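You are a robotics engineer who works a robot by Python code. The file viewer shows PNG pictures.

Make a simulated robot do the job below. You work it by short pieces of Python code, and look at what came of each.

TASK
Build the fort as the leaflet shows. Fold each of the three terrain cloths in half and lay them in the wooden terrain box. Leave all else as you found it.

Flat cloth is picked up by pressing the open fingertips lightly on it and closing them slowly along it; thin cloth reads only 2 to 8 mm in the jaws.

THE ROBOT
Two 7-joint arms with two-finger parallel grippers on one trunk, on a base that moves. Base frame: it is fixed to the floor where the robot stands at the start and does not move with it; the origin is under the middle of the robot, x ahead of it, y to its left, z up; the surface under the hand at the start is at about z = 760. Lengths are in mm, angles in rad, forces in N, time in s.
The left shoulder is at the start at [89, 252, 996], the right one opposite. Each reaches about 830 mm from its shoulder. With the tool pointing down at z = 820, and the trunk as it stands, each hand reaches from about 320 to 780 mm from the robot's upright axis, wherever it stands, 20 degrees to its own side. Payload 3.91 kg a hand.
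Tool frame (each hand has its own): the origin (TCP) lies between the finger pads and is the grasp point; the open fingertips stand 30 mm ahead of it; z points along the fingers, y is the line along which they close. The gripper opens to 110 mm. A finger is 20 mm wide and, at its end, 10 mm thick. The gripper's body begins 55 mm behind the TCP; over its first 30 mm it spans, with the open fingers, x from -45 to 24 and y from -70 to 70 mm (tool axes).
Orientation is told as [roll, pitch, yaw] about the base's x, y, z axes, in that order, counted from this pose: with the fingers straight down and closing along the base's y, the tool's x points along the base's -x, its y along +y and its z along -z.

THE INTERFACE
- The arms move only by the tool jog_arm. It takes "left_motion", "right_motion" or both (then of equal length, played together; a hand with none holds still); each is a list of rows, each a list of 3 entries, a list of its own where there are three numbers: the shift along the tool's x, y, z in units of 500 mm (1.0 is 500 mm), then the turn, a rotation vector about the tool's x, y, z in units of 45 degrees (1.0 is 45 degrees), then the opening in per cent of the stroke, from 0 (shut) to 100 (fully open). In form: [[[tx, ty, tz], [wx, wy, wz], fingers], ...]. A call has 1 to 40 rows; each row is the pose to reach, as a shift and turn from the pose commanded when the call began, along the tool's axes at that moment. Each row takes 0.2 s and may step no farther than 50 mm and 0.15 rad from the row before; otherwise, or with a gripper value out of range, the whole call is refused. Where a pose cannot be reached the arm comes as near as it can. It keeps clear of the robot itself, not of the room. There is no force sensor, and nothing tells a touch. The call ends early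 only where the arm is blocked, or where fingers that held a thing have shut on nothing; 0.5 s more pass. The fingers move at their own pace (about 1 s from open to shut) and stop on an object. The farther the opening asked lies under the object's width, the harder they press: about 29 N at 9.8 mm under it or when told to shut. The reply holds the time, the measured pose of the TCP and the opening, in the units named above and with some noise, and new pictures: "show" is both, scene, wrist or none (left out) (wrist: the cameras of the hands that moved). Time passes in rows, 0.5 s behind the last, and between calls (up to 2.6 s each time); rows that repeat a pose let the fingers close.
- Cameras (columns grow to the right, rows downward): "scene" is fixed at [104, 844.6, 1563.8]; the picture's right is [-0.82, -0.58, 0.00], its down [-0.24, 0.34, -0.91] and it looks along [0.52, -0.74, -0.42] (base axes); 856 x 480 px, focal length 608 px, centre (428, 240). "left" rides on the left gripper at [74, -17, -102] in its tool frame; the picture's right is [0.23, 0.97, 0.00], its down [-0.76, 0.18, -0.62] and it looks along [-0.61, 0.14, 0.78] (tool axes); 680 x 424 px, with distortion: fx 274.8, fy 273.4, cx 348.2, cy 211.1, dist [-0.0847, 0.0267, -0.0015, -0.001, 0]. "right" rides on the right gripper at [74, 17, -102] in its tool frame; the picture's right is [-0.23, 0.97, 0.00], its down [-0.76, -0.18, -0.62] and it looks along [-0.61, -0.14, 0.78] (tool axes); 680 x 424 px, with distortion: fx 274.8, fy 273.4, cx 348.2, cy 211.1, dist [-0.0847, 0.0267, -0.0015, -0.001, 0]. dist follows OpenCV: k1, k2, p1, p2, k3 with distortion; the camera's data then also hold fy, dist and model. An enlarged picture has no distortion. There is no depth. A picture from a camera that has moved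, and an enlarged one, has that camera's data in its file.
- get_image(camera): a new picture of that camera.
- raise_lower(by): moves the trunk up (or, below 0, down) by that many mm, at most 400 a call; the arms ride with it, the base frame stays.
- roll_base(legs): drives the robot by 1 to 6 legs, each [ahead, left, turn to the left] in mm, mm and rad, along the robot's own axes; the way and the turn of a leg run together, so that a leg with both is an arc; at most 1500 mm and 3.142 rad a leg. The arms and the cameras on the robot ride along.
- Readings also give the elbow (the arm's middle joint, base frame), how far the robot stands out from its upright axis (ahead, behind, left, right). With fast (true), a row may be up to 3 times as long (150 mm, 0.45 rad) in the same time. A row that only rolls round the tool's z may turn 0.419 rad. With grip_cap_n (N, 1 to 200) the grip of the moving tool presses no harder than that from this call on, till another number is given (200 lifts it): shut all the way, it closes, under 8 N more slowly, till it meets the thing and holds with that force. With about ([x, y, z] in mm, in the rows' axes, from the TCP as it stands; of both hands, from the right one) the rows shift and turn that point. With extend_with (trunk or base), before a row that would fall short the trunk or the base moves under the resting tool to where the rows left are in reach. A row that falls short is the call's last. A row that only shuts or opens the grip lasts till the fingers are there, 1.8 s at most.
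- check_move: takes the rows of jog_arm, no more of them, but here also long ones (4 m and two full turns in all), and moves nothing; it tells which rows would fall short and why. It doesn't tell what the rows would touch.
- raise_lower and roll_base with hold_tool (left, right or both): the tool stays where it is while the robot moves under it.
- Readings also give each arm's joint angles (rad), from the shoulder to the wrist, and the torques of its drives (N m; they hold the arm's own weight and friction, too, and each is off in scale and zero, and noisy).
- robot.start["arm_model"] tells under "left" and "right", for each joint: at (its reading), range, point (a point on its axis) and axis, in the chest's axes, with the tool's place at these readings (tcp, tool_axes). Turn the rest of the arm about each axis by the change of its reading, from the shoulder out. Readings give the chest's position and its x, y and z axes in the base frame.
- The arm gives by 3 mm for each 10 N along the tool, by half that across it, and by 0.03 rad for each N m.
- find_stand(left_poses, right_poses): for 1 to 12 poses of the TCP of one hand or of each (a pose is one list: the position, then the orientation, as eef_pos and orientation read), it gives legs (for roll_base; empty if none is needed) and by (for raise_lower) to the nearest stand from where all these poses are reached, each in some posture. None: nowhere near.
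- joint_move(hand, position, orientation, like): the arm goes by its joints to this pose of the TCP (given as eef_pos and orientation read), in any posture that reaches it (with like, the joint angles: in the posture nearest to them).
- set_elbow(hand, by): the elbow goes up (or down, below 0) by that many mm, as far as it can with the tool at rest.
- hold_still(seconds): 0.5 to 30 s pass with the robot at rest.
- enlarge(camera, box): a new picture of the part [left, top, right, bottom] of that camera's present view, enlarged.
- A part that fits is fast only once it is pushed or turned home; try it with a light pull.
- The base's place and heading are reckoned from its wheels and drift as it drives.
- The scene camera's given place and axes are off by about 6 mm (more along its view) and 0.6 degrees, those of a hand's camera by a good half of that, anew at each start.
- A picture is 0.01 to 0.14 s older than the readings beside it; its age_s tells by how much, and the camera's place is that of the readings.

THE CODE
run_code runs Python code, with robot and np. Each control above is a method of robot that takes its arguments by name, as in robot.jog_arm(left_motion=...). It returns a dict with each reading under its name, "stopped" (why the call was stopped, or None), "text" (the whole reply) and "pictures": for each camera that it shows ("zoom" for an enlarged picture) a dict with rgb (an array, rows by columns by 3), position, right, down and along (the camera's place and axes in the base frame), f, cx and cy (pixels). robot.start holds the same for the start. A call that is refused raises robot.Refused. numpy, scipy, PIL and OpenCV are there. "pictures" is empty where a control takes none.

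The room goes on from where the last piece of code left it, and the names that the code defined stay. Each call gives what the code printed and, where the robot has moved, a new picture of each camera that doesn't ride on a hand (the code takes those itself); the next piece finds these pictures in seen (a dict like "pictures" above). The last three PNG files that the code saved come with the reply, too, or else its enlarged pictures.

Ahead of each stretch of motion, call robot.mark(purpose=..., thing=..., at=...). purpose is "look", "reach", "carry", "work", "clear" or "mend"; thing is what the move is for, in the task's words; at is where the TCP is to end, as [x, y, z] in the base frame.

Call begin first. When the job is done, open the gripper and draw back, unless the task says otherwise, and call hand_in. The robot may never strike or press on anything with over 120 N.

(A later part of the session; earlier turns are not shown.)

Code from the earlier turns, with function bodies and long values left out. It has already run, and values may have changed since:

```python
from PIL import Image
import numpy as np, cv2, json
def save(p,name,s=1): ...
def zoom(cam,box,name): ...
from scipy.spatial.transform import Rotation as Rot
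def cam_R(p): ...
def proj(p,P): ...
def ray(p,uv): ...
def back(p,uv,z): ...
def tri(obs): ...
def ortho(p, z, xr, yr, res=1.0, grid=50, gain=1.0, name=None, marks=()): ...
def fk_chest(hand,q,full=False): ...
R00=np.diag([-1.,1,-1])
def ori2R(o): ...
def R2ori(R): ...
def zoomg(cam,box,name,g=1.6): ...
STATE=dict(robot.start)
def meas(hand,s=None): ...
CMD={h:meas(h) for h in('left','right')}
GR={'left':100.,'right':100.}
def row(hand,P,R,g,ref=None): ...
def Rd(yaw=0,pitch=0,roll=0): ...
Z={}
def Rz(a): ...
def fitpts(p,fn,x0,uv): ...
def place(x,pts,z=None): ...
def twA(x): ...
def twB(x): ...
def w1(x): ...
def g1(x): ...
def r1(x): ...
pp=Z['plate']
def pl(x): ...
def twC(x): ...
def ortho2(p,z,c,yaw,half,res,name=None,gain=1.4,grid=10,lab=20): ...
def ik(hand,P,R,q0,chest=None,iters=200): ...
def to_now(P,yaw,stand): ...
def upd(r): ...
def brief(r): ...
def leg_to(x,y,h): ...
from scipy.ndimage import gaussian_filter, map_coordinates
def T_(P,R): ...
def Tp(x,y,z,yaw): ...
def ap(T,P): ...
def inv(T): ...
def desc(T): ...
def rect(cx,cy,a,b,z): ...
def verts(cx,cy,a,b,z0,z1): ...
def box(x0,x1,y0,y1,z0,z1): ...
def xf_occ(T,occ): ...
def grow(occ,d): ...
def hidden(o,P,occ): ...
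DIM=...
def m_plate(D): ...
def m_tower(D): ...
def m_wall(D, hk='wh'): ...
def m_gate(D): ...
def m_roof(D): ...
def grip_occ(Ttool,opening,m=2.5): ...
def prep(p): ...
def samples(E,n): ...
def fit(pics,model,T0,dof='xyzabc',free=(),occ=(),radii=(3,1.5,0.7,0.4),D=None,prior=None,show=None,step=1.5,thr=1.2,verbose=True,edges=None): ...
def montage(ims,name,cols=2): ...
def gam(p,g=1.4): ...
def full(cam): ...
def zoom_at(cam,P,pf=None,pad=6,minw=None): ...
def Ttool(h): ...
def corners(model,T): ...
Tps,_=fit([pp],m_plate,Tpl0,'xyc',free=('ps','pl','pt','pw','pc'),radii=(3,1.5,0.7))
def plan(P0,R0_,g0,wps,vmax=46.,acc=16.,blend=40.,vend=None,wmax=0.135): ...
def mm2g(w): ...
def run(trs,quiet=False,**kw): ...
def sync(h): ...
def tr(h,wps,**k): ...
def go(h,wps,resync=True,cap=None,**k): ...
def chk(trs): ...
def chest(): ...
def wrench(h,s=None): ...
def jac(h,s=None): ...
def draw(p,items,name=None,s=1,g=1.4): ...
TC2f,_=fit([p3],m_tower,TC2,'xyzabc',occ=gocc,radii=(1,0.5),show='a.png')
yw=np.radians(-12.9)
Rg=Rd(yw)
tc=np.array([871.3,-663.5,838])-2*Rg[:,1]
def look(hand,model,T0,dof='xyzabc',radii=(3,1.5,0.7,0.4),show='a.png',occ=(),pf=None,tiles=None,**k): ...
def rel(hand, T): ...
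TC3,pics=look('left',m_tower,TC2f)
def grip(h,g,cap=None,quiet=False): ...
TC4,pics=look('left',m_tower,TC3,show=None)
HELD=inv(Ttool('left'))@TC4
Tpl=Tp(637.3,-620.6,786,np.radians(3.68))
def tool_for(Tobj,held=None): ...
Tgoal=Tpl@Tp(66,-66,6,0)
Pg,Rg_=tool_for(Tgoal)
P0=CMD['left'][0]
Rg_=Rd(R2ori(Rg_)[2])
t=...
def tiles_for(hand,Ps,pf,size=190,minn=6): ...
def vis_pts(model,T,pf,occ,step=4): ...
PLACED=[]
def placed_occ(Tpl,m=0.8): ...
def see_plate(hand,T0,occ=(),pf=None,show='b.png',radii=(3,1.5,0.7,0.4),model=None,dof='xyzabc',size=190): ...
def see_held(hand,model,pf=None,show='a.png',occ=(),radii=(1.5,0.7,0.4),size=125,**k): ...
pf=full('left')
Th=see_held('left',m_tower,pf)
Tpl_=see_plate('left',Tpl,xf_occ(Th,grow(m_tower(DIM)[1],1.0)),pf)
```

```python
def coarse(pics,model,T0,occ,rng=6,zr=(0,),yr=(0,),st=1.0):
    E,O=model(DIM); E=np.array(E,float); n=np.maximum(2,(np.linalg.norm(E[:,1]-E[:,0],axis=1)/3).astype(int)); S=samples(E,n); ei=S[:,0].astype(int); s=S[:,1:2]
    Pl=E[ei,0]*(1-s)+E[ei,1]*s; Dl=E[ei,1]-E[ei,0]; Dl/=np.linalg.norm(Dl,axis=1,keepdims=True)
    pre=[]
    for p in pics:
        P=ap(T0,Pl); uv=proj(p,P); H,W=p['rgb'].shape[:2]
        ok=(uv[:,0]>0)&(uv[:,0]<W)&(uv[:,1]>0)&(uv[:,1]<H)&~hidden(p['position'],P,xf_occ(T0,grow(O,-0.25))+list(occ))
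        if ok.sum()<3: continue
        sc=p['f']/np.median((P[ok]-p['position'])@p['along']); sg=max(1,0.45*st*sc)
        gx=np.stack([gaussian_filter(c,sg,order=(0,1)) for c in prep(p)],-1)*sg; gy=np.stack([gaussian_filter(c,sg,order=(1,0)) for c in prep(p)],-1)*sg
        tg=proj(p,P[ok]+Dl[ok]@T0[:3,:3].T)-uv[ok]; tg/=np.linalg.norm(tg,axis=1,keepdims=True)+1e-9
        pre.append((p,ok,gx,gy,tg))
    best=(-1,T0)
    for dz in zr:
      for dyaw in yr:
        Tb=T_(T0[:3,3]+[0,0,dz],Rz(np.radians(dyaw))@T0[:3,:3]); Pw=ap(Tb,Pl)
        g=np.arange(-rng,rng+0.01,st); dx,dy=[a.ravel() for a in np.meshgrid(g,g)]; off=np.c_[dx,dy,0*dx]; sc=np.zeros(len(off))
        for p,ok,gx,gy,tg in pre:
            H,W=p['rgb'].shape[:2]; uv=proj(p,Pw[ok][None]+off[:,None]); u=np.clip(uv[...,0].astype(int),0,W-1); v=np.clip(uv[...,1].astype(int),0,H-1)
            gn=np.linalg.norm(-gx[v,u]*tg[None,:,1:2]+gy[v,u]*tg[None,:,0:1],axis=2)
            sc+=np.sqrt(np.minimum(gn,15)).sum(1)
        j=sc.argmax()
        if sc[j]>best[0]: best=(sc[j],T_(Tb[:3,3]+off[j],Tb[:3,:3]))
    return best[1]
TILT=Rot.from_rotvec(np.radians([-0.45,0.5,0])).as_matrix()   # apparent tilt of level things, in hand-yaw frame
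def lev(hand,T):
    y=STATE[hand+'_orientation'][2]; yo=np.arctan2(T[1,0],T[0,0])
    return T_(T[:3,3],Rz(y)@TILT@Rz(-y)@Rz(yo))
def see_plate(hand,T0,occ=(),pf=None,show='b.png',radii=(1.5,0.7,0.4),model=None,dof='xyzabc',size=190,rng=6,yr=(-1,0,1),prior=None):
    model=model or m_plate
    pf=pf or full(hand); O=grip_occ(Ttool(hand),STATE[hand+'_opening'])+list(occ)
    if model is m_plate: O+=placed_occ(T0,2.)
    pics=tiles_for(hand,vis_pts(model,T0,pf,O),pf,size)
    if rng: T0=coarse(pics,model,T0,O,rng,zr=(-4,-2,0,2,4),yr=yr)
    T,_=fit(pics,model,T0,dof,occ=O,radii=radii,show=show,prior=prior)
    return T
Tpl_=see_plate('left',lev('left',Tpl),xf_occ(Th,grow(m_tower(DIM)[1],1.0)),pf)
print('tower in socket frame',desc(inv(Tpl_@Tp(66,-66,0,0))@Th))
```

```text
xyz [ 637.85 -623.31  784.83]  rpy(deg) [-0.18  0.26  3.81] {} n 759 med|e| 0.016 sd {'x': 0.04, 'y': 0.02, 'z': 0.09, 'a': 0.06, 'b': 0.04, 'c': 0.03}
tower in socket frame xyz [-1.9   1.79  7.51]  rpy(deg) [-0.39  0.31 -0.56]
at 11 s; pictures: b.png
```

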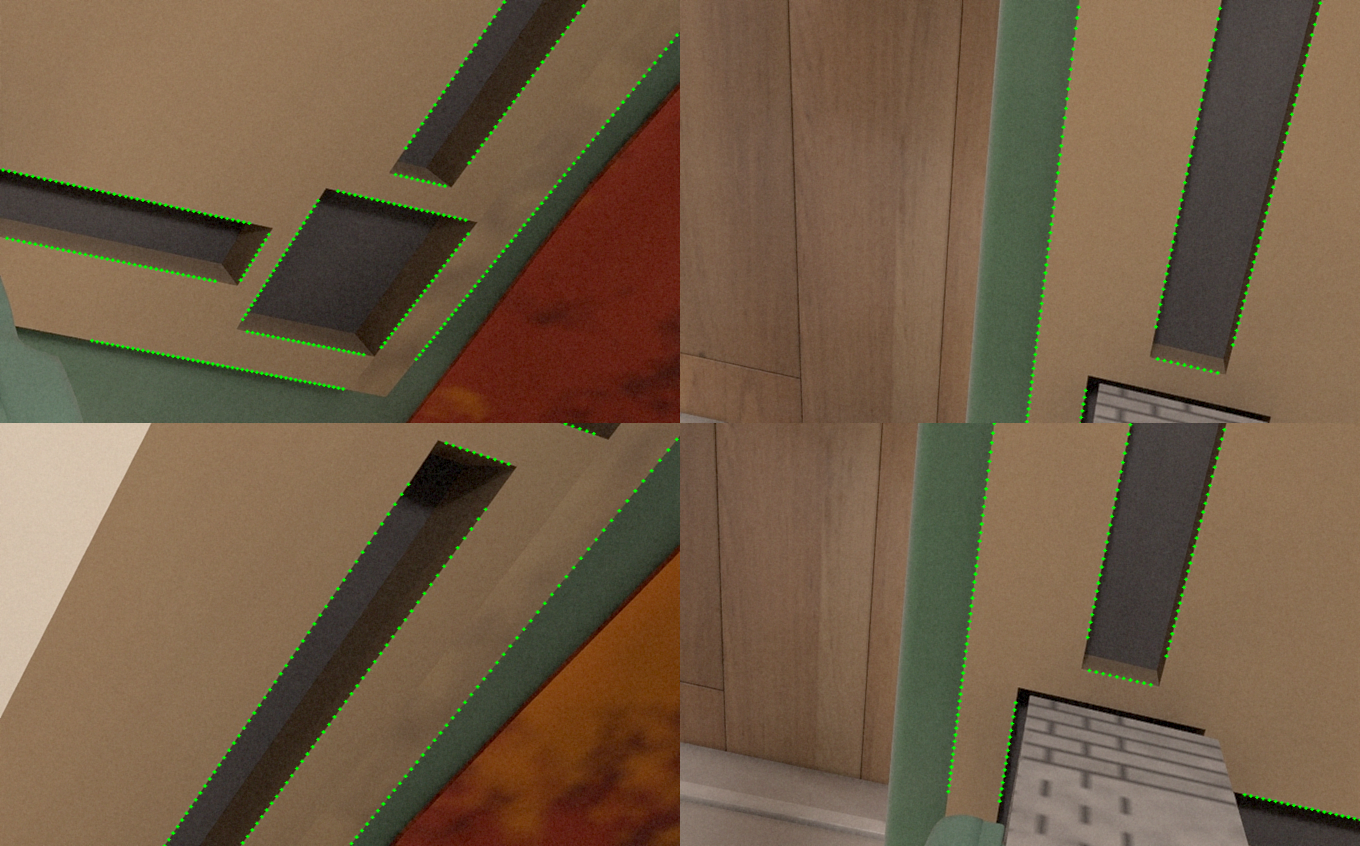

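```python
HELD=inv(Ttool('left'))@Th; Tpl=Tpl_
SOCK=Tp(66,-66,0,0)
Pg,Rg_=tool_for(Tpl@SOCK@Tp(0,0,1.5,0))
robot.mark(purpose='carry',thing='tower',at=Pg.tolist())
r=run({'left':[(Pg+[0,0,2],Rg_,0),(Pg,Rg_,0)]}); sync('left')
def state(model,sock,show=False,rng=0):
    global Th,Tpl
    pf=full('left')
    Th=see_held('left',model,pf,show='a.png' if show else None,occ=xf_occ(Tpl,[box(-95,95,-95,95,-18,0.3)])+placed_occ(Tpl))
    Tpl=see_plate('left',Tpl,xf_occ(Th,grow(model(DIM)[1],1.0)),pf,rng=rng,show='b.png' if show else None)
    Tr=inv(Tpl@sock)@Th
    print('>> in tool',desc(rel('left',Th))); print('>> in socket',desc(Tr),'| torques',STATE['left_joint torques'])
    return Tr
Tr=state(m_tower,SOCK)
p=zoom_at('left',ap(Th,[[-18,-18,0],[-18,18,0],[0,-18,0]])); Image.fromarray(gam(p)).save('a.png')
```

```text
left t 11.8 n 2 pos [ 708.2 -686.   855.9] ori(deg) [ 0.17 -0.52  3.61] open 35.7 err [ 0.9 -0.6 -0.4] [-0.09 -0.21 -0.16] 
xyz [ 708.99 -685.49  785.93]  rpy(deg) [-0.27  0.15  3.71] {} n 218 med|e| 0.012 sd {'x': 0.09, 'y': 0.12, 'z': 0.24, 'a': 0.08, 'b': 0.08, 'c': 0.24}
xyz [ 637.76 -623.29  784.7 ]  rpy(deg) [-0.13  0.29  3.79] {} n 622 med|e| 0.013 sd {'x': 0.05, 'y': 0.03, 'z': 0.09, 'a': 0.07, 'b': 0.05, 'c': 0.03}
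>> in tool xyz [  0.19   0.25 -69.97]  rpy(deg) [-0.44  0.67  0.1 ]
>> in socket xyz [ 0.95 -0.77  1.42]  rpy(deg) [-0.13 -0.14 -0.08] | torques [18.99, 1.17, 8.5, -1.69, -0.12, 0.06, -0.03]
at 12 s; pictures: scene, a.png
```

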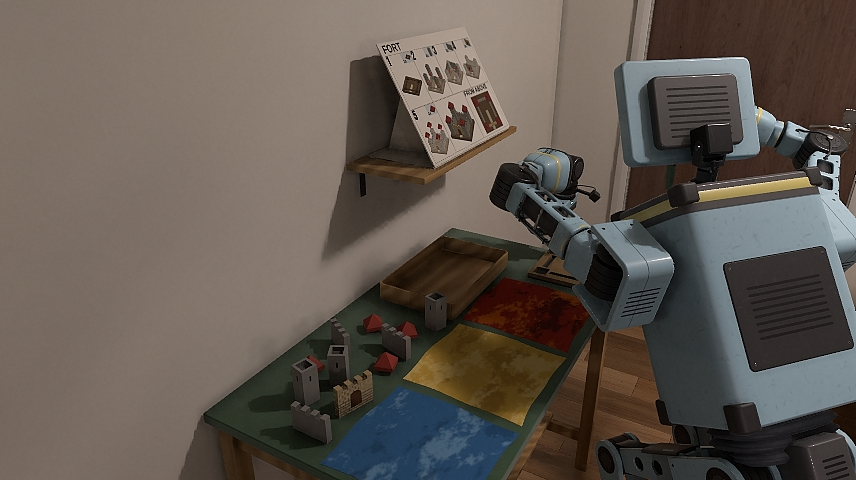

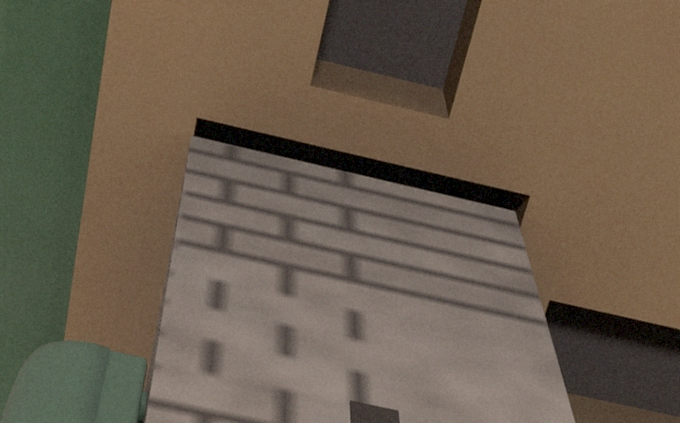

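```python
def nudge(h,steps,**k):
    P,R=CMD[h]; return run({h:[(P+np.array(d,float),R,GR[h]) for d in steps]},**k)
c=Tpl[:3,:3]@np.array([-0.85,0.68,0])
robot.mark(purpose='work',thing='tower',at=(CMD['left'][0]+[0,0,-11]).tolist())
r=nudge('left',[c,c+[0,0,-1],c+[0,0,-2.5],c+[0,0,-4.5]])
Tr=state(m_tower,SOCK)
p=zoom_at('left',ap(Th,[[-18,-18,0],[-18,18,0],[0,-18,0]])); Image.fromarray(gam(p)).save('a.png')
```

```text
left t 13.1 n 4 pos [ 706.5 -685.4  851.3] ori(deg) [ 0.17 -0.52  3.61] open 35.7 err [-0.8 -0.  -0.1] [0. 0. 0.] 
xyz [ 706.42 -685.51  781.42]  rpy(deg) [-0.75  0.73  3.43] {} n 246 med|e| 0.020 sd {'x': 0.32, 'y': 0.24, 'z': 0.37, 'a': 0.16, 'b': 0.28, 'c': 0.35}
xyz [ 637.8  -623.13  784.9 ]  rpy(deg) [-0.16  0.27  3.79] {} n 699 med|e| 0.013 sd {'x': 0.04, 'y': 0.03, 'z': 0.08, 'a': 0.06, 'b': 0.05, 'c': 0.03}
>> in tool xyz [ -0.71  -0.32 -69.88]  rpy(deg) [-0.92  1.24 -0.19]
>> in socket xyz [-1.63 -0.78 -3.37]  rpy(deg) [-0.58  0.46 -0.36] | torques [19.12, 1.13, 8.58, -1.81, -0.1, 0.01, -0.09]
at 13 s; pictures: scene, a.png
```

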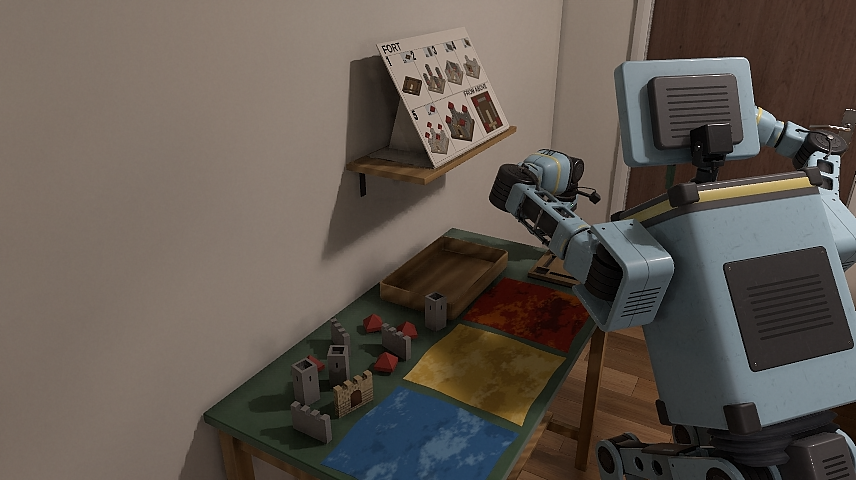

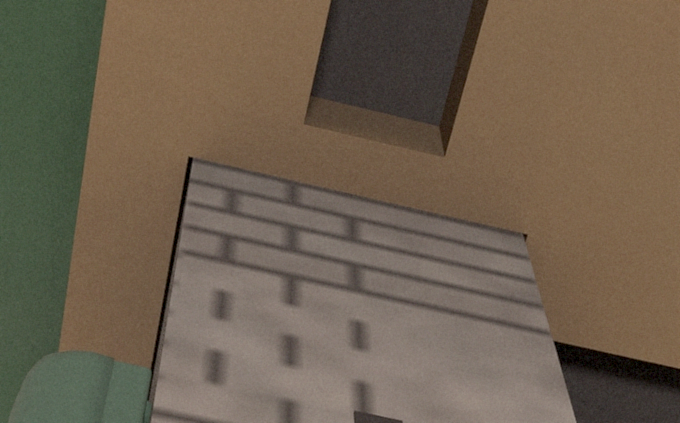

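```python
tau0=np.array(STATE['left_joint torques'])
def force(h,tau0):
    J=jac(h); dt=np.array(STATE[h+'_joint torques'])-tau0
    return -np.linalg.lstsq(J[:3].T,dt,rcond=None)[0]
def depth(sock): return inv(Tpl@sock)@Ttool('left')@HELD
r=nudge('left',[[0.3,0,-2.5],[0.3,0,-5],[0.3,0,-7.5],[0.3,0,-9]])
print(desc(depth(SOCK)),force('left',tau0).round(1))
Tr=state(m_tower,SOCK)
```

```text
left t 14.1 n 4 pos [ 707.3 -685.5  846.7] ori(deg) [ 0.23 -0.4   3.67] open 35.7 err [-0.3 -0.1  4.3] [0.05 0.12 0.06] 
xyz [ 0.17 -0.31 -8.12]  rpy(deg) [-0.06 -0.1  -0.08] [0.8 2.4 8.8]
xyz [ 706.71 -685.63  776.96]  rpy(deg) [-0.83  0.96  3.42] {} n 235 med|e| 0.023 sd {'x': 0.39, 'y': 0.3, 'z': 0.41, 'a': 0.19, 'b': 0.34, 'c': 0.38}
xyz [ 637.88 -623.2   784.98]  rpy(deg) [-0.15  0.28  3.8 ] {} n 680 med|e| 0.013 sd {'x': 0.05, 'y': 0.03, 'z': 0.08, 'a': 0.06, 'b': 0.05, 'c': 0.03}
>> in tool xyz [ -1.09  -0.38 -69.73]  rpy(deg) [-1.06  1.36 -0.26]
>> in socket xyz [-1.43 -0.84 -7.87]  rpy(deg) [-0.67  0.67 -0.38] | torques [14.98, -0.49, 6.22, -1.26, -0.01, 0.14, -0.11]
at 14 s; pictures: scene, 133_zoom.png, 134_zoom.png, 135_zoom.png
```

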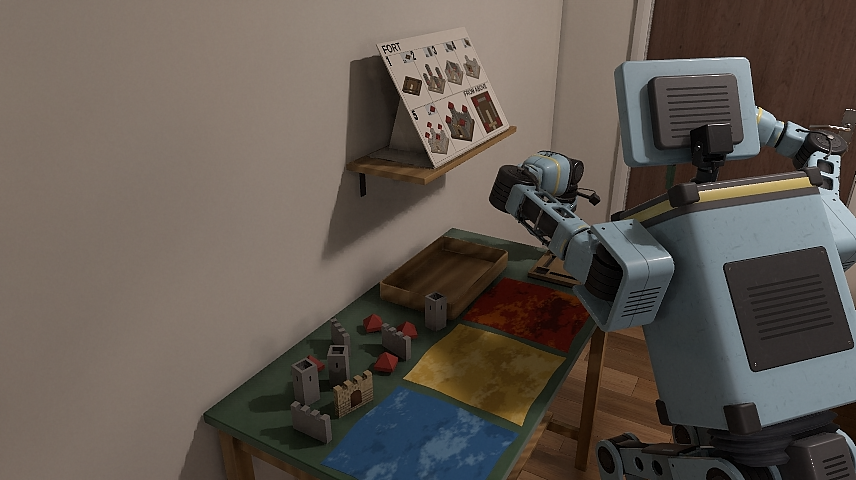

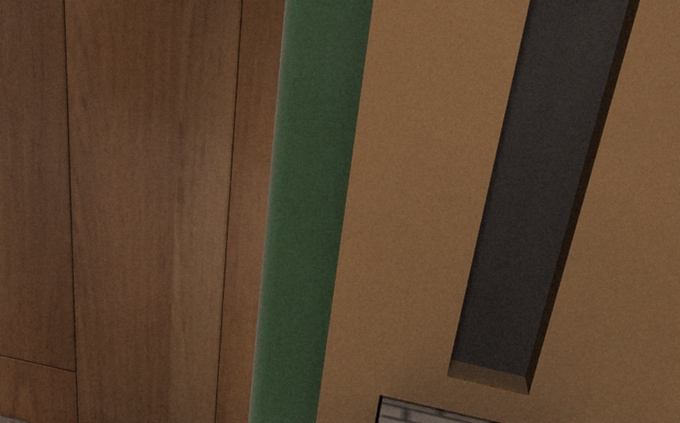

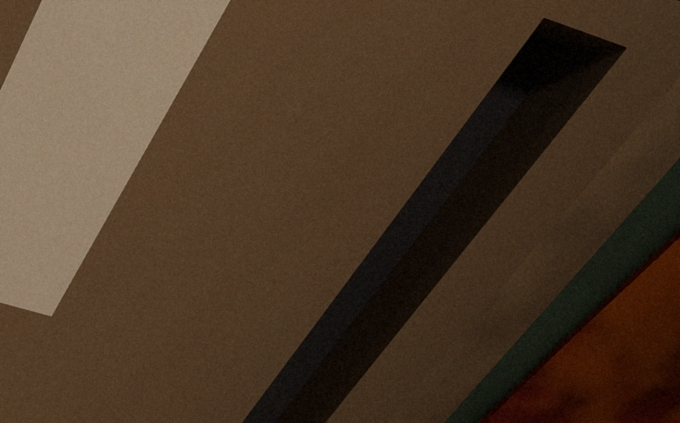

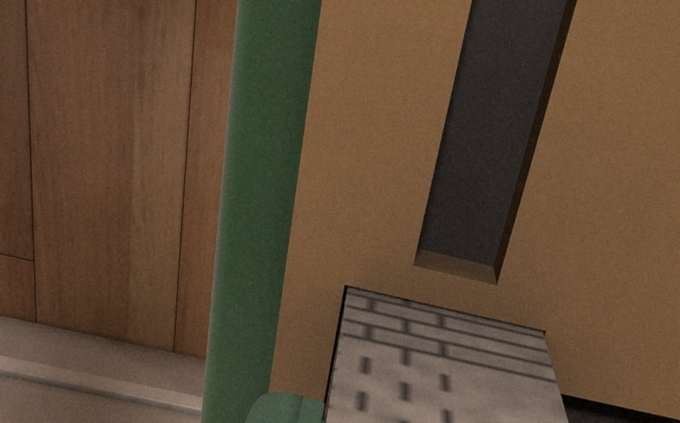

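```python
p=zoom_at('left',ap(Tpl,[[47,47,0],[85,85,0],[47,85,0],[85,47,0],[66,20,0]]))
im=cv2.resize(gam(p,1.8),None,fx=2,fy=2,interpolation=cv2.INTER_CUBIC)
for d,col in((8,(0,255,0)),(10,(255,0,0)),(12,(0,128,255))):
    for pts in ([[84.5,70,-d],[84.5,84.5,-d],[70,84.5,-d]],[[73.5,30,-d],[73.5,41.5,-d],[66,41.5,-d]]):
        u=proj(p,ap(Tpl,pts))*2; cv2.polylines(im,[u.astype(np.int32)],False,col,1,cv2.LINE_AA)
Image.fromarray(im).save('a.png')
```

```text
at 14 s; pictures: a.png
```

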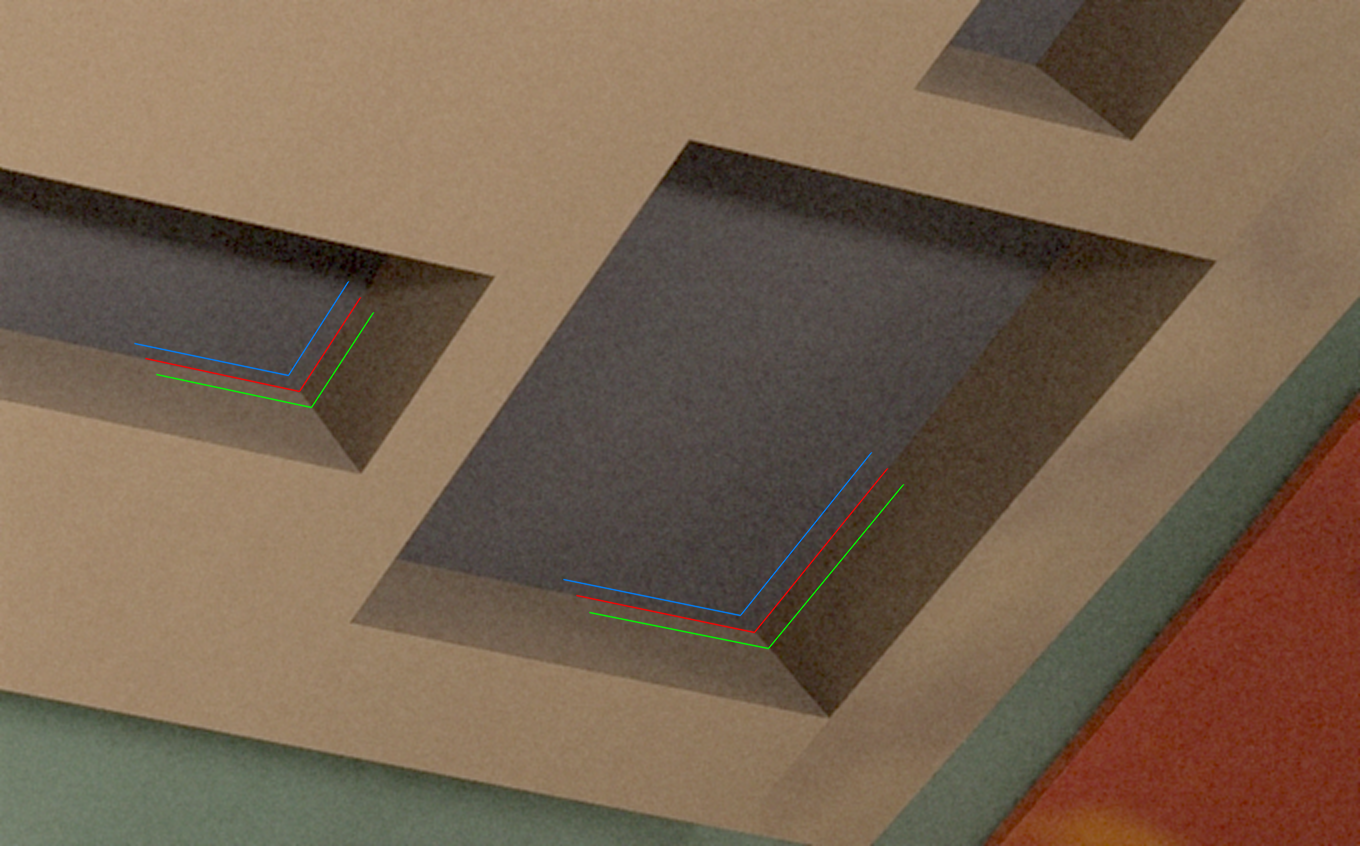

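```python
for k in range(3):
    r=nudge('left',[[0,0,-2],[0,0,-4]])
    d=depth(SOCK); print(desc(d),force('left',tau0).round(1))
    if d[2,3]<-9.6 or r['stopped']: break
Tr=state(m_tower,SOCK)
p=zoom_at('left',ap(Th,[[-18,-18,10],[-18,18,10],[0,-18,10]])); Image.fromarray(gam(p)).save('a.png')
```

```text
left t 14.7 n 2 pos [ 707.2 -685.5  846.7] ori(deg) [ 0.23 -0.52  3.67] open 35.7 err [-0.4 -0.1  8.3] [0.06 0.   0.06] 
xyz [ 0.12 -0.24 -8.16]  rpy(deg) [-0.07 -0.23 -0.1 ] [ 2.8 -1.2 14.5]
left t 15.3 n 2 pos [ 707.2 -685.6  846.7] ori(deg) [ 0.11 -0.52  3.67] open 35.7 err [-0.4 -0.2 12.3] [-0.06 -0.    0.06] 
xyz [ 0.11 -0.48 -8.17]  rpy(deg) [-0.18 -0.23 -0.1 ] [ 2.7  0.4 22.5]
left t 15.9 n 2 pos [ 707.3 -685.5  846.6] ori(deg) [ 0.   -0.34  3.72] open 35.7 err [-0.3 -0.1 16.2] [-0.18  0.16  0.11] 
xyz [ 0.01 -0.52 -8.27]  rpy(deg) [-0.3  -0.05 -0.04] [ 2.9  2.5 30.1]
xyz [ 706.72 -685.58  776.99]  rpy(deg) [-0.72  0.94  3.45] {} n 237 med|e| 0.019 sd {'x': 0.35, 'y': 0.26, 'z': 0.4, 'a': 0.17, 'b': 0.31, 'c': 0.34}
xyz [ 637.82 -623.25  784.95]  rpy(deg) [-0.17  0.25  3.81] {} n 999 med|e| 0.013 sd {'x': 0.04, 'y': 0.03, 'z': 0.07, 'a': 0.05, 'b': 0.04, 'c': 0.03}
>> in tool xyz [-1.00e+00 -4.00e-02 -6.96e+01]  rpy(deg) [-0.72  1.28 -0.27]
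>> in socket xyz [-1.36 -0.75 -7.88]  rpy(deg) [-0.55  0.69 -0.36] | torques [4.5, -2.28, -0.55, 1.47, 0.18, 0.54, 0.04]
at 16 s; pictures: scene, a.png
```

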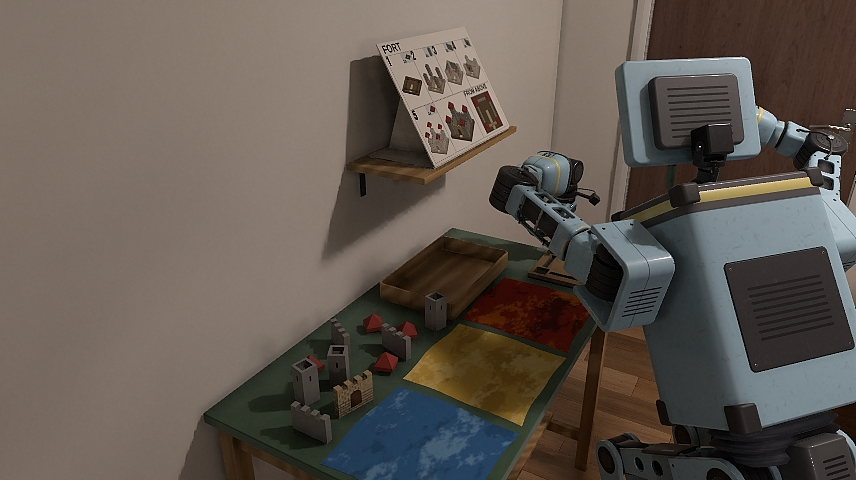

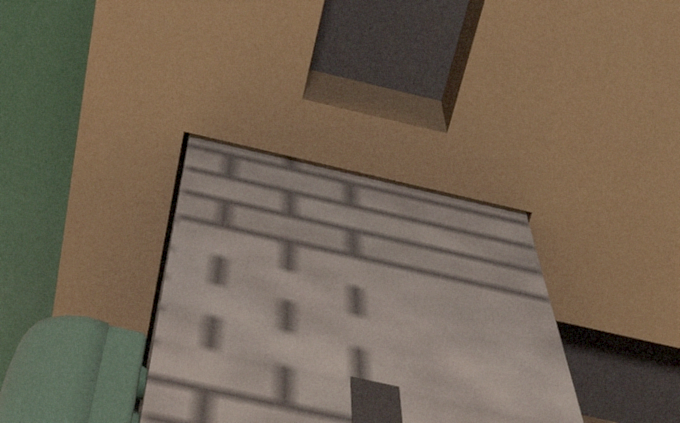

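```python
for k in range(3):
    r=nudge('left',[[0,0,-1.8],[0,0,-3.5]])
    d=depth(SOCK); print(desc(d),force('left',tau0).round(1))
    if d[2,3]<-9.6 or r['stopped']: break
Tr=state(m_tower,SOCK)
p=zoom_at('left',ap(Th,[[-18,-18,10],[-18,18,10],[0,-18,10]])); Image.fromarray(gam(p)).save('a.png')
```

```text
left t 16.5 n 2 pos [ 707.3 -685.5  846.6] ori(deg) [-0.11 -0.4   3.84] open 35.7 err [-0.3 -0.1 19.7] [-0.29  0.1   0.23] 
xyz [ 0.13 -0.62 -8.3 ]  rpy(deg) [-0.4  -0.08  0.07] [ 1.6  0.7 35.2]
left t 17.2 n 2 pos [ 707.1 -685.6  844.3] ori(deg) [ 0.   -0.57  3.84] open 35.9 err [-0.5 -0.2 20.9] [-0.17 -0.07  0.23] 
xyz [  0.14  -0.56 -10.6 ]  rpy(deg) [-0.28 -0.25  0.07] [ 0.5  2.1 38.6]
xyz [ 708.09 -684.34  776.66]  rpy(deg) [-0.12  0.22  4.4 ] {} n 275 med|e| 0.033 sd {'x': 0.32, 'y': 0.18, 'z': 0.32, 'a': 0.18, 'b': 0.29, 'c': 0.24}
xyz [ 637.92 -623.22  784.93]  rpy(deg) [-0.17  0.26  3.8 ] {} n 568 med|e| 0.012 sd {'x': 0.06, 'y': 0.03, 'z': 0.09, 'a': 0.07, 'b': 0.05, 'c': 0.04}
>> in tool xyz [  0.39   1.19 -67.65]  rpy(deg) [-0.11  0.79  0.56]
>> in socket xyz [-0.01  0.39 -8.17]  rpy(deg) [ 0.05 -0.04  0.6 ] | torques [0.37, -1.09, -3.42, 1.58, 0.05, 0.92, -0.05]
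at 17 s; pictures: scene, a.png
```

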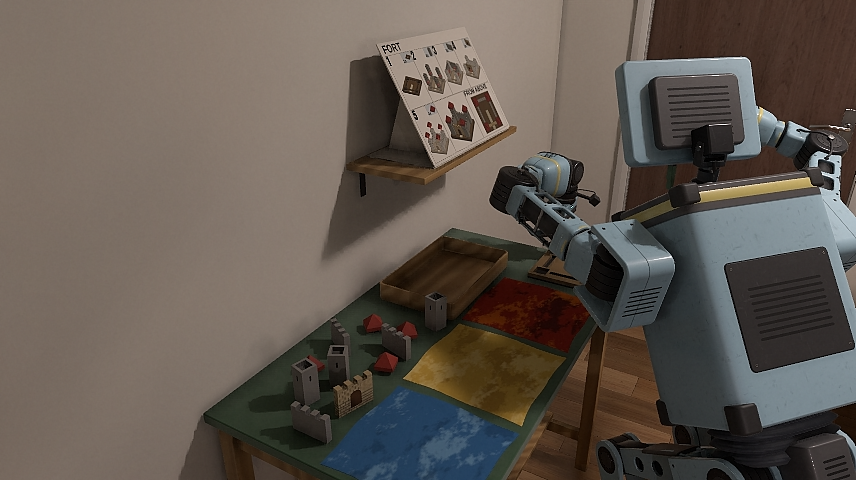

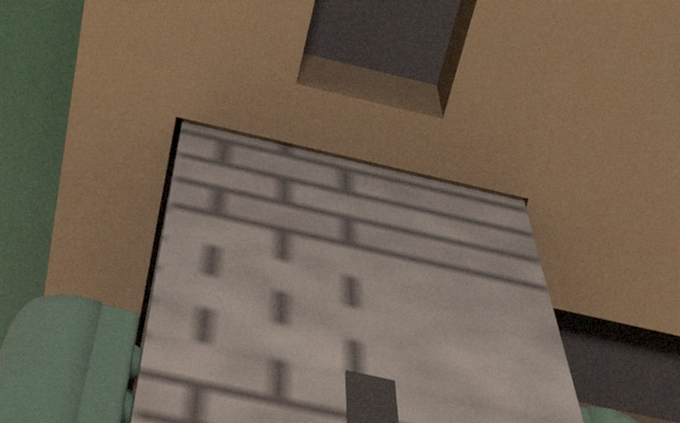

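```python
im=cv2.resize(gam(pp,2.0),None,fx=3,fy=3,interpolation=cv2.INTER_CUBIC)
for d,col in ((10,(0,255,0)),(16,(255,0,0)),(18,(0,128,255))):
    for pts in ([[-95,95,-d],[-75,95,-d]],[[-45,95,-d],[-25,95,-d]],[[-95,60,-d],[-95,80,-d]]):
        u=proj(pp,ap(Tps,np.array(pts)*[.9955,.9955,1]))*3; cv2.polylines(im,[u.astype(np.int32)],False,col,1,cv2.LINE_AA)
A=im[1050:1400,1300:2100]
B=cv2.resize(gam(Z['c'],1.8)[290:440,180:447],None,fx=3,fy=3,interpolation=cv2.INTER_CUBIC)
Cc=cv2.resize(gam(Z['d'],1.8)[250:370,430:697],None,fx=3,fy=3,interpolation=cv2.INTER_CUBIC)
Dd=cv2.resize(gam(Z['c'],1.8)[130:280,440:707],None,fx=3,fy=3,interpolation=cv2.INTER_CUBIC)
montage([A,B,Cc,Dd],'a.png')
```

```text
at 17 s; pictures: a.png
```

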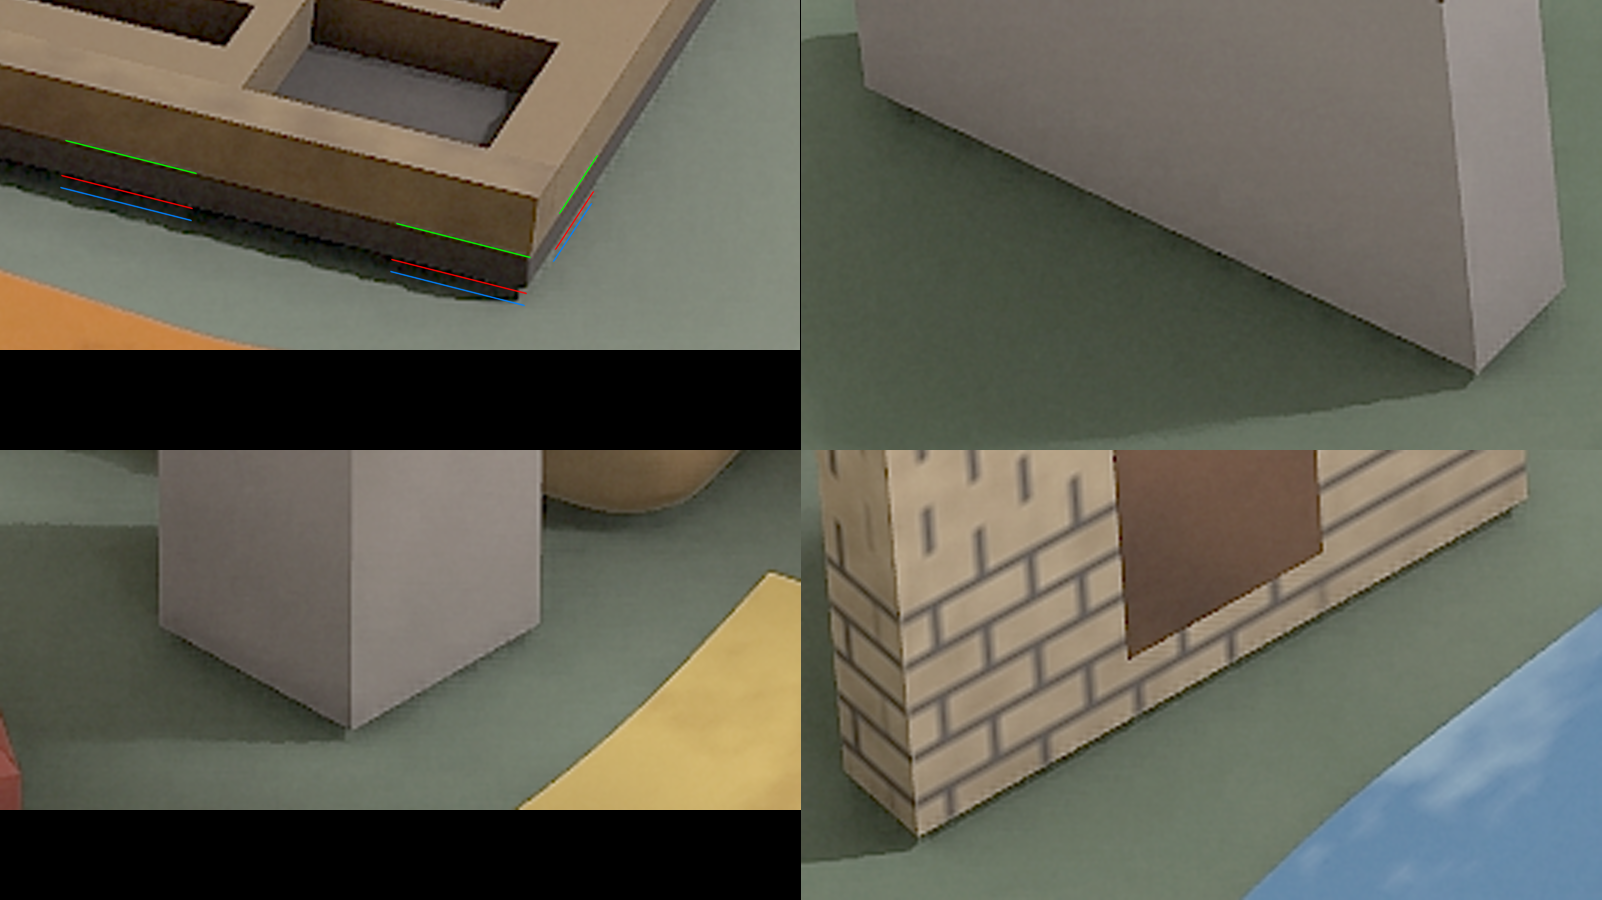

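```python
HELD_in=inv(Ttool('left'))@Th; Tpl_before=Tpl.copy()
dz=meas('left')[0][2]-CMD['left'][0][2]; print(dz)
r=nudge('left',[[0,0,dz*0.5],[0,0,dz],[0,0,dz+1.5],[0,0,dz+3]])
print(force('left',tau0).round(1))
HELD=HELD_in
Tr=state(m_tower,SOCK)
p=zoom_at('left',ap(Th,[[-18,-18,10],[-18,18,10],[0,-18,10]])); Image.fromarray(gam(p)).save('a.png')
```

```text
20.897300174566
left t 18.3 n 4 pos [ 707.6 -685.3  847.6] ori(deg) [ 0.23 -0.29  3.78] open 35.7 err [-0.   0.1  0.3] [0.04 0.23 0.17] 
[ 0.4  1.5 -0.5]
xyz [ 707.97 -683.91  779.71]  rpy(deg) [0.15 0.63 4.34] {} n 223 med|e| 0.023 sd {'x': 0.21, 'y': 0.08, 'z': 0.34, 'a': 0.11, 'b': 0.24, 'c': 0.14}
xyz [ 637.78 -623.13  784.81]  rpy(deg) [-0.12  0.27  3.83] {} n 899 med|e| 0.015 sd {'x': 0.05, 'y': 0.03, 'z': 0.08, 'a': 0.06, 'b': 0.04, 'c': 0.03}
>> in tool xyz [  0.12   1.09 -67.89]  rpy(deg) [-0.08  0.92  0.56]
>> in socket xyz [-0.    0.68 -4.92]  rpy(deg) [0.26 0.36 0.52] | torques [19.64, 0.16, 8.76, -2.25, 0.08, -0.15, -0.12]
at 18 s; pictures: scene, a.png
```

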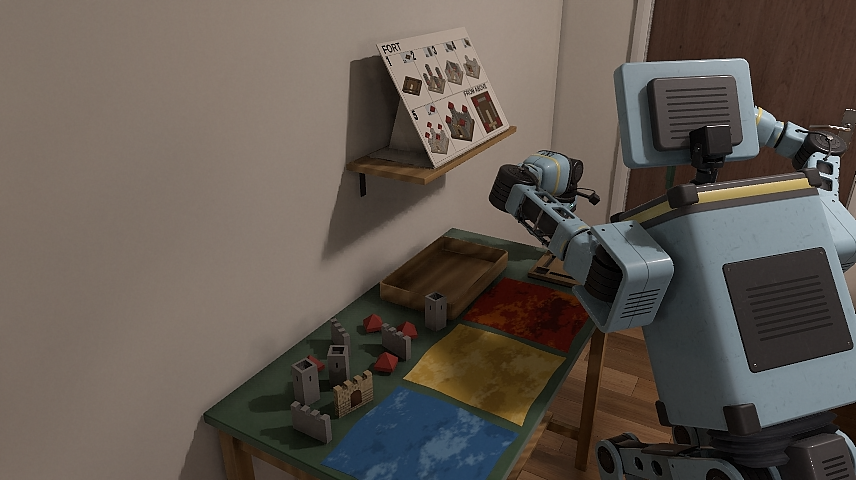

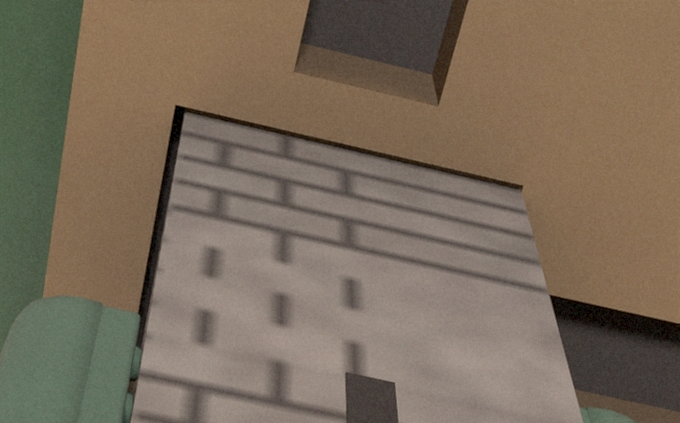

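```python
robot.mark(purpose='work',thing='tower',at=(CMD['left'][0]+[0,0,18]).tolist())
r=nudge('left',[[0,0,6],[0,0,14],[0,0,18]])
HELD=HELD_in
Tr=state(m_tower,SOCK)
HELD=inv(Ttool('left'))@Th
pr=zoom_at('right',ap(Th,[[0,0,0]]),minw=80); ps=zoom_at('scene',ap(Th,[[0,0,0]])+[10,-5,-7],minw=100)
montage([gam(pr,1.8),gam(ps,1.8),gam(full('right'))],'a.png')
```

```text
left t 19.2 n 3 pos [ 707.8 -685.5  865.5] ori(deg) [ 0.29 -0.29  3.78] open 35.7 err [ 0.2 -0.1  0.2] [0.1  0.24 0.17] 
xyz [ 708.1  -683.98  798.04]  rpy(deg) [0.18 0.62 4.29] {} n 376 med|e| 0.034 sd {'x': 0.09, 'y': 0.05, 'z': 0.21, 'a': 0.07, 'b': 0.1, 'c': 0.11}
xyz [ 637.71 -623.14  784.98]  rpy(deg) [-0.15  0.28  3.79] {} n 651 med|e| 0.014 sd {'x': 0.05, 'y': 0.03, 'z': 0.1, 'a': 0.07, 'b': 0.05, 'c': 0.03}
>> in tool xyz [ 6.000e-02  1.160e+00 -6.746e+01]  rpy(deg) [-0.1   0.91  0.5 ]
>> in socket xyz [ 0.16  0.61 13.22]  rpy(deg) [0.33 0.35 0.5 ] | torques [19.39, 0.23, 8.69, -2.27, 0.06, -0.1, -0.1]
at 19 s; pictures: scene, a.png
```

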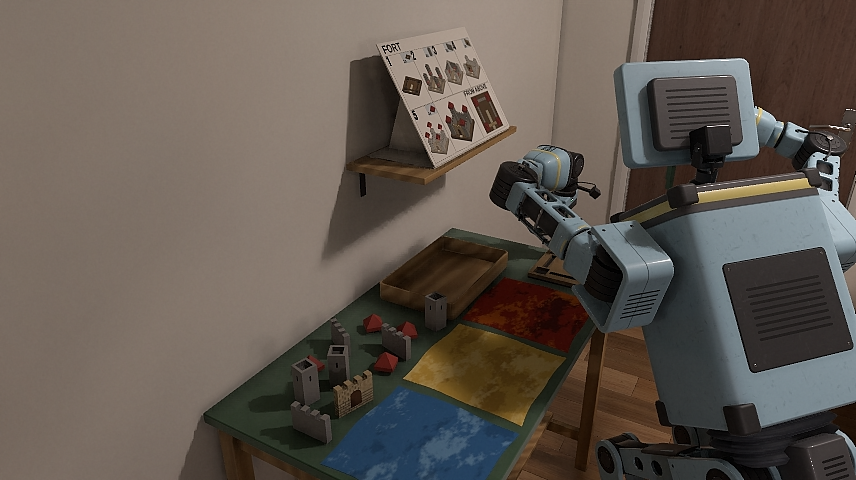

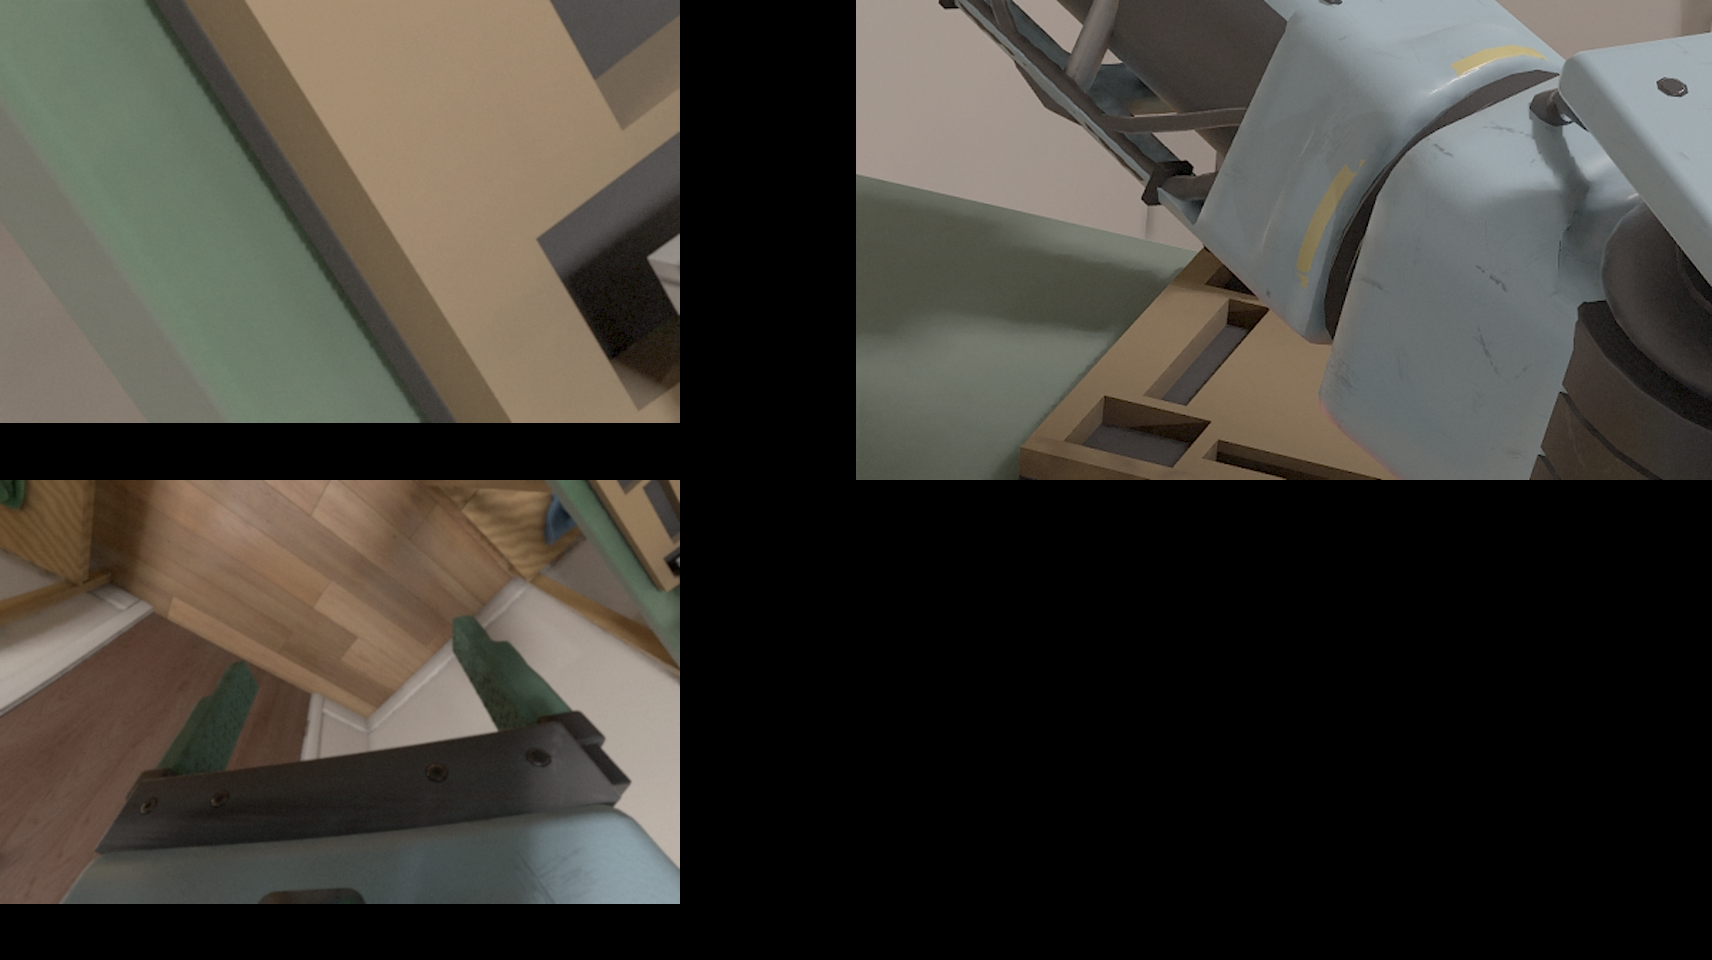

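```python
P,R=CMD['left']; Rn=Rz(np.radians(-0.25))@R; c=np.array([-0.1,-0.45,0])
robot.mark(purpose='work',thing='tower',at=(P+[0,0,-22]).tolist())
r=run({'left':[(P+c+[0,0,z],Rn,0) for z in(-5,-10,-13,-16,-19,-22,-23)]})
d=depth(SOCK); print(desc(d),force('left',tau0).round(1))
if d[2,3]<-7.3:
    Tr=state(m_tower,SOCK); Tseat=Tr
    top=ap(Tpl@SOCK,[0,0,75]); print('top',top)
    P,R=CMD['left']; Pm=meas('left')[0]
    Pup=np.array([Pm[0],Pm[1],top[2]+30+5])
    t=[(Pm,R,mm2g(44)),(Pm+[0,0,4],R,mm2g(46)),(Pm+[0,0,25],R,mm2g(46)),(Pup-[0,0,4],R,mm2g(46)),(Pup,R,mm2g(46)),(Pup,R,mm2g(20))]
    r=run({'left':t})
    save(full('left'),'L.png',2)
```

```text
left t 20.7 n 7 pos [ 707.2 -685.4  844.3] ori(deg) [ 0.23 -0.29  3.78] open 35.7 err [-0.3  0.4  2. ] [0.04 0.23 0.42] 
xyz [-0.33  0.74 -7.98]  rpy(deg) [0.27 0.35 0.5 ] [0.5 1.3 4.9]
xyz [ 707.6  -684.05  776.76]  rpy(deg) [0.06 0.57 4.32] {} n 229 med|e| 0.023 sd {'x': 0.23, 'y': 0.09, 'z': 0.34, 'a': 0.12, 'b': 0.25, 'c': 0.15}
xyz [ 637.82 -623.17  784.83]  rpy(deg) [-0.18  0.22  3.82] {} n 560 med|e| 0.012 sd {'x': 0.06, 'y': 0.03, 'z': 0.09, 'a': 0.07, 'b': 0.05, 'c': 0.04}
>> in tool xyz [  0.15   1.05 -67.54]  rpy(deg) [-0.17  0.86  0.54]
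>> in socket xyz [-0.4   0.63 -8.02]  rpy(deg) [0.23 0.36 0.51] | torques [16.93, 0.21, 7.17, -1.32, -0.14, 0.19, -0.03]
top [ 708.33486961 -684.38232712  859.77814316]
left t 22.5 n 6 pos [ 707.4 -684.   895.1] ori(deg) [ 0.23 -0.4   3.67] open 19.7 err [0.2 1.4 0.3] [0.05 0.12 0.31]
at 23 s; pictures: scene, L.png
```

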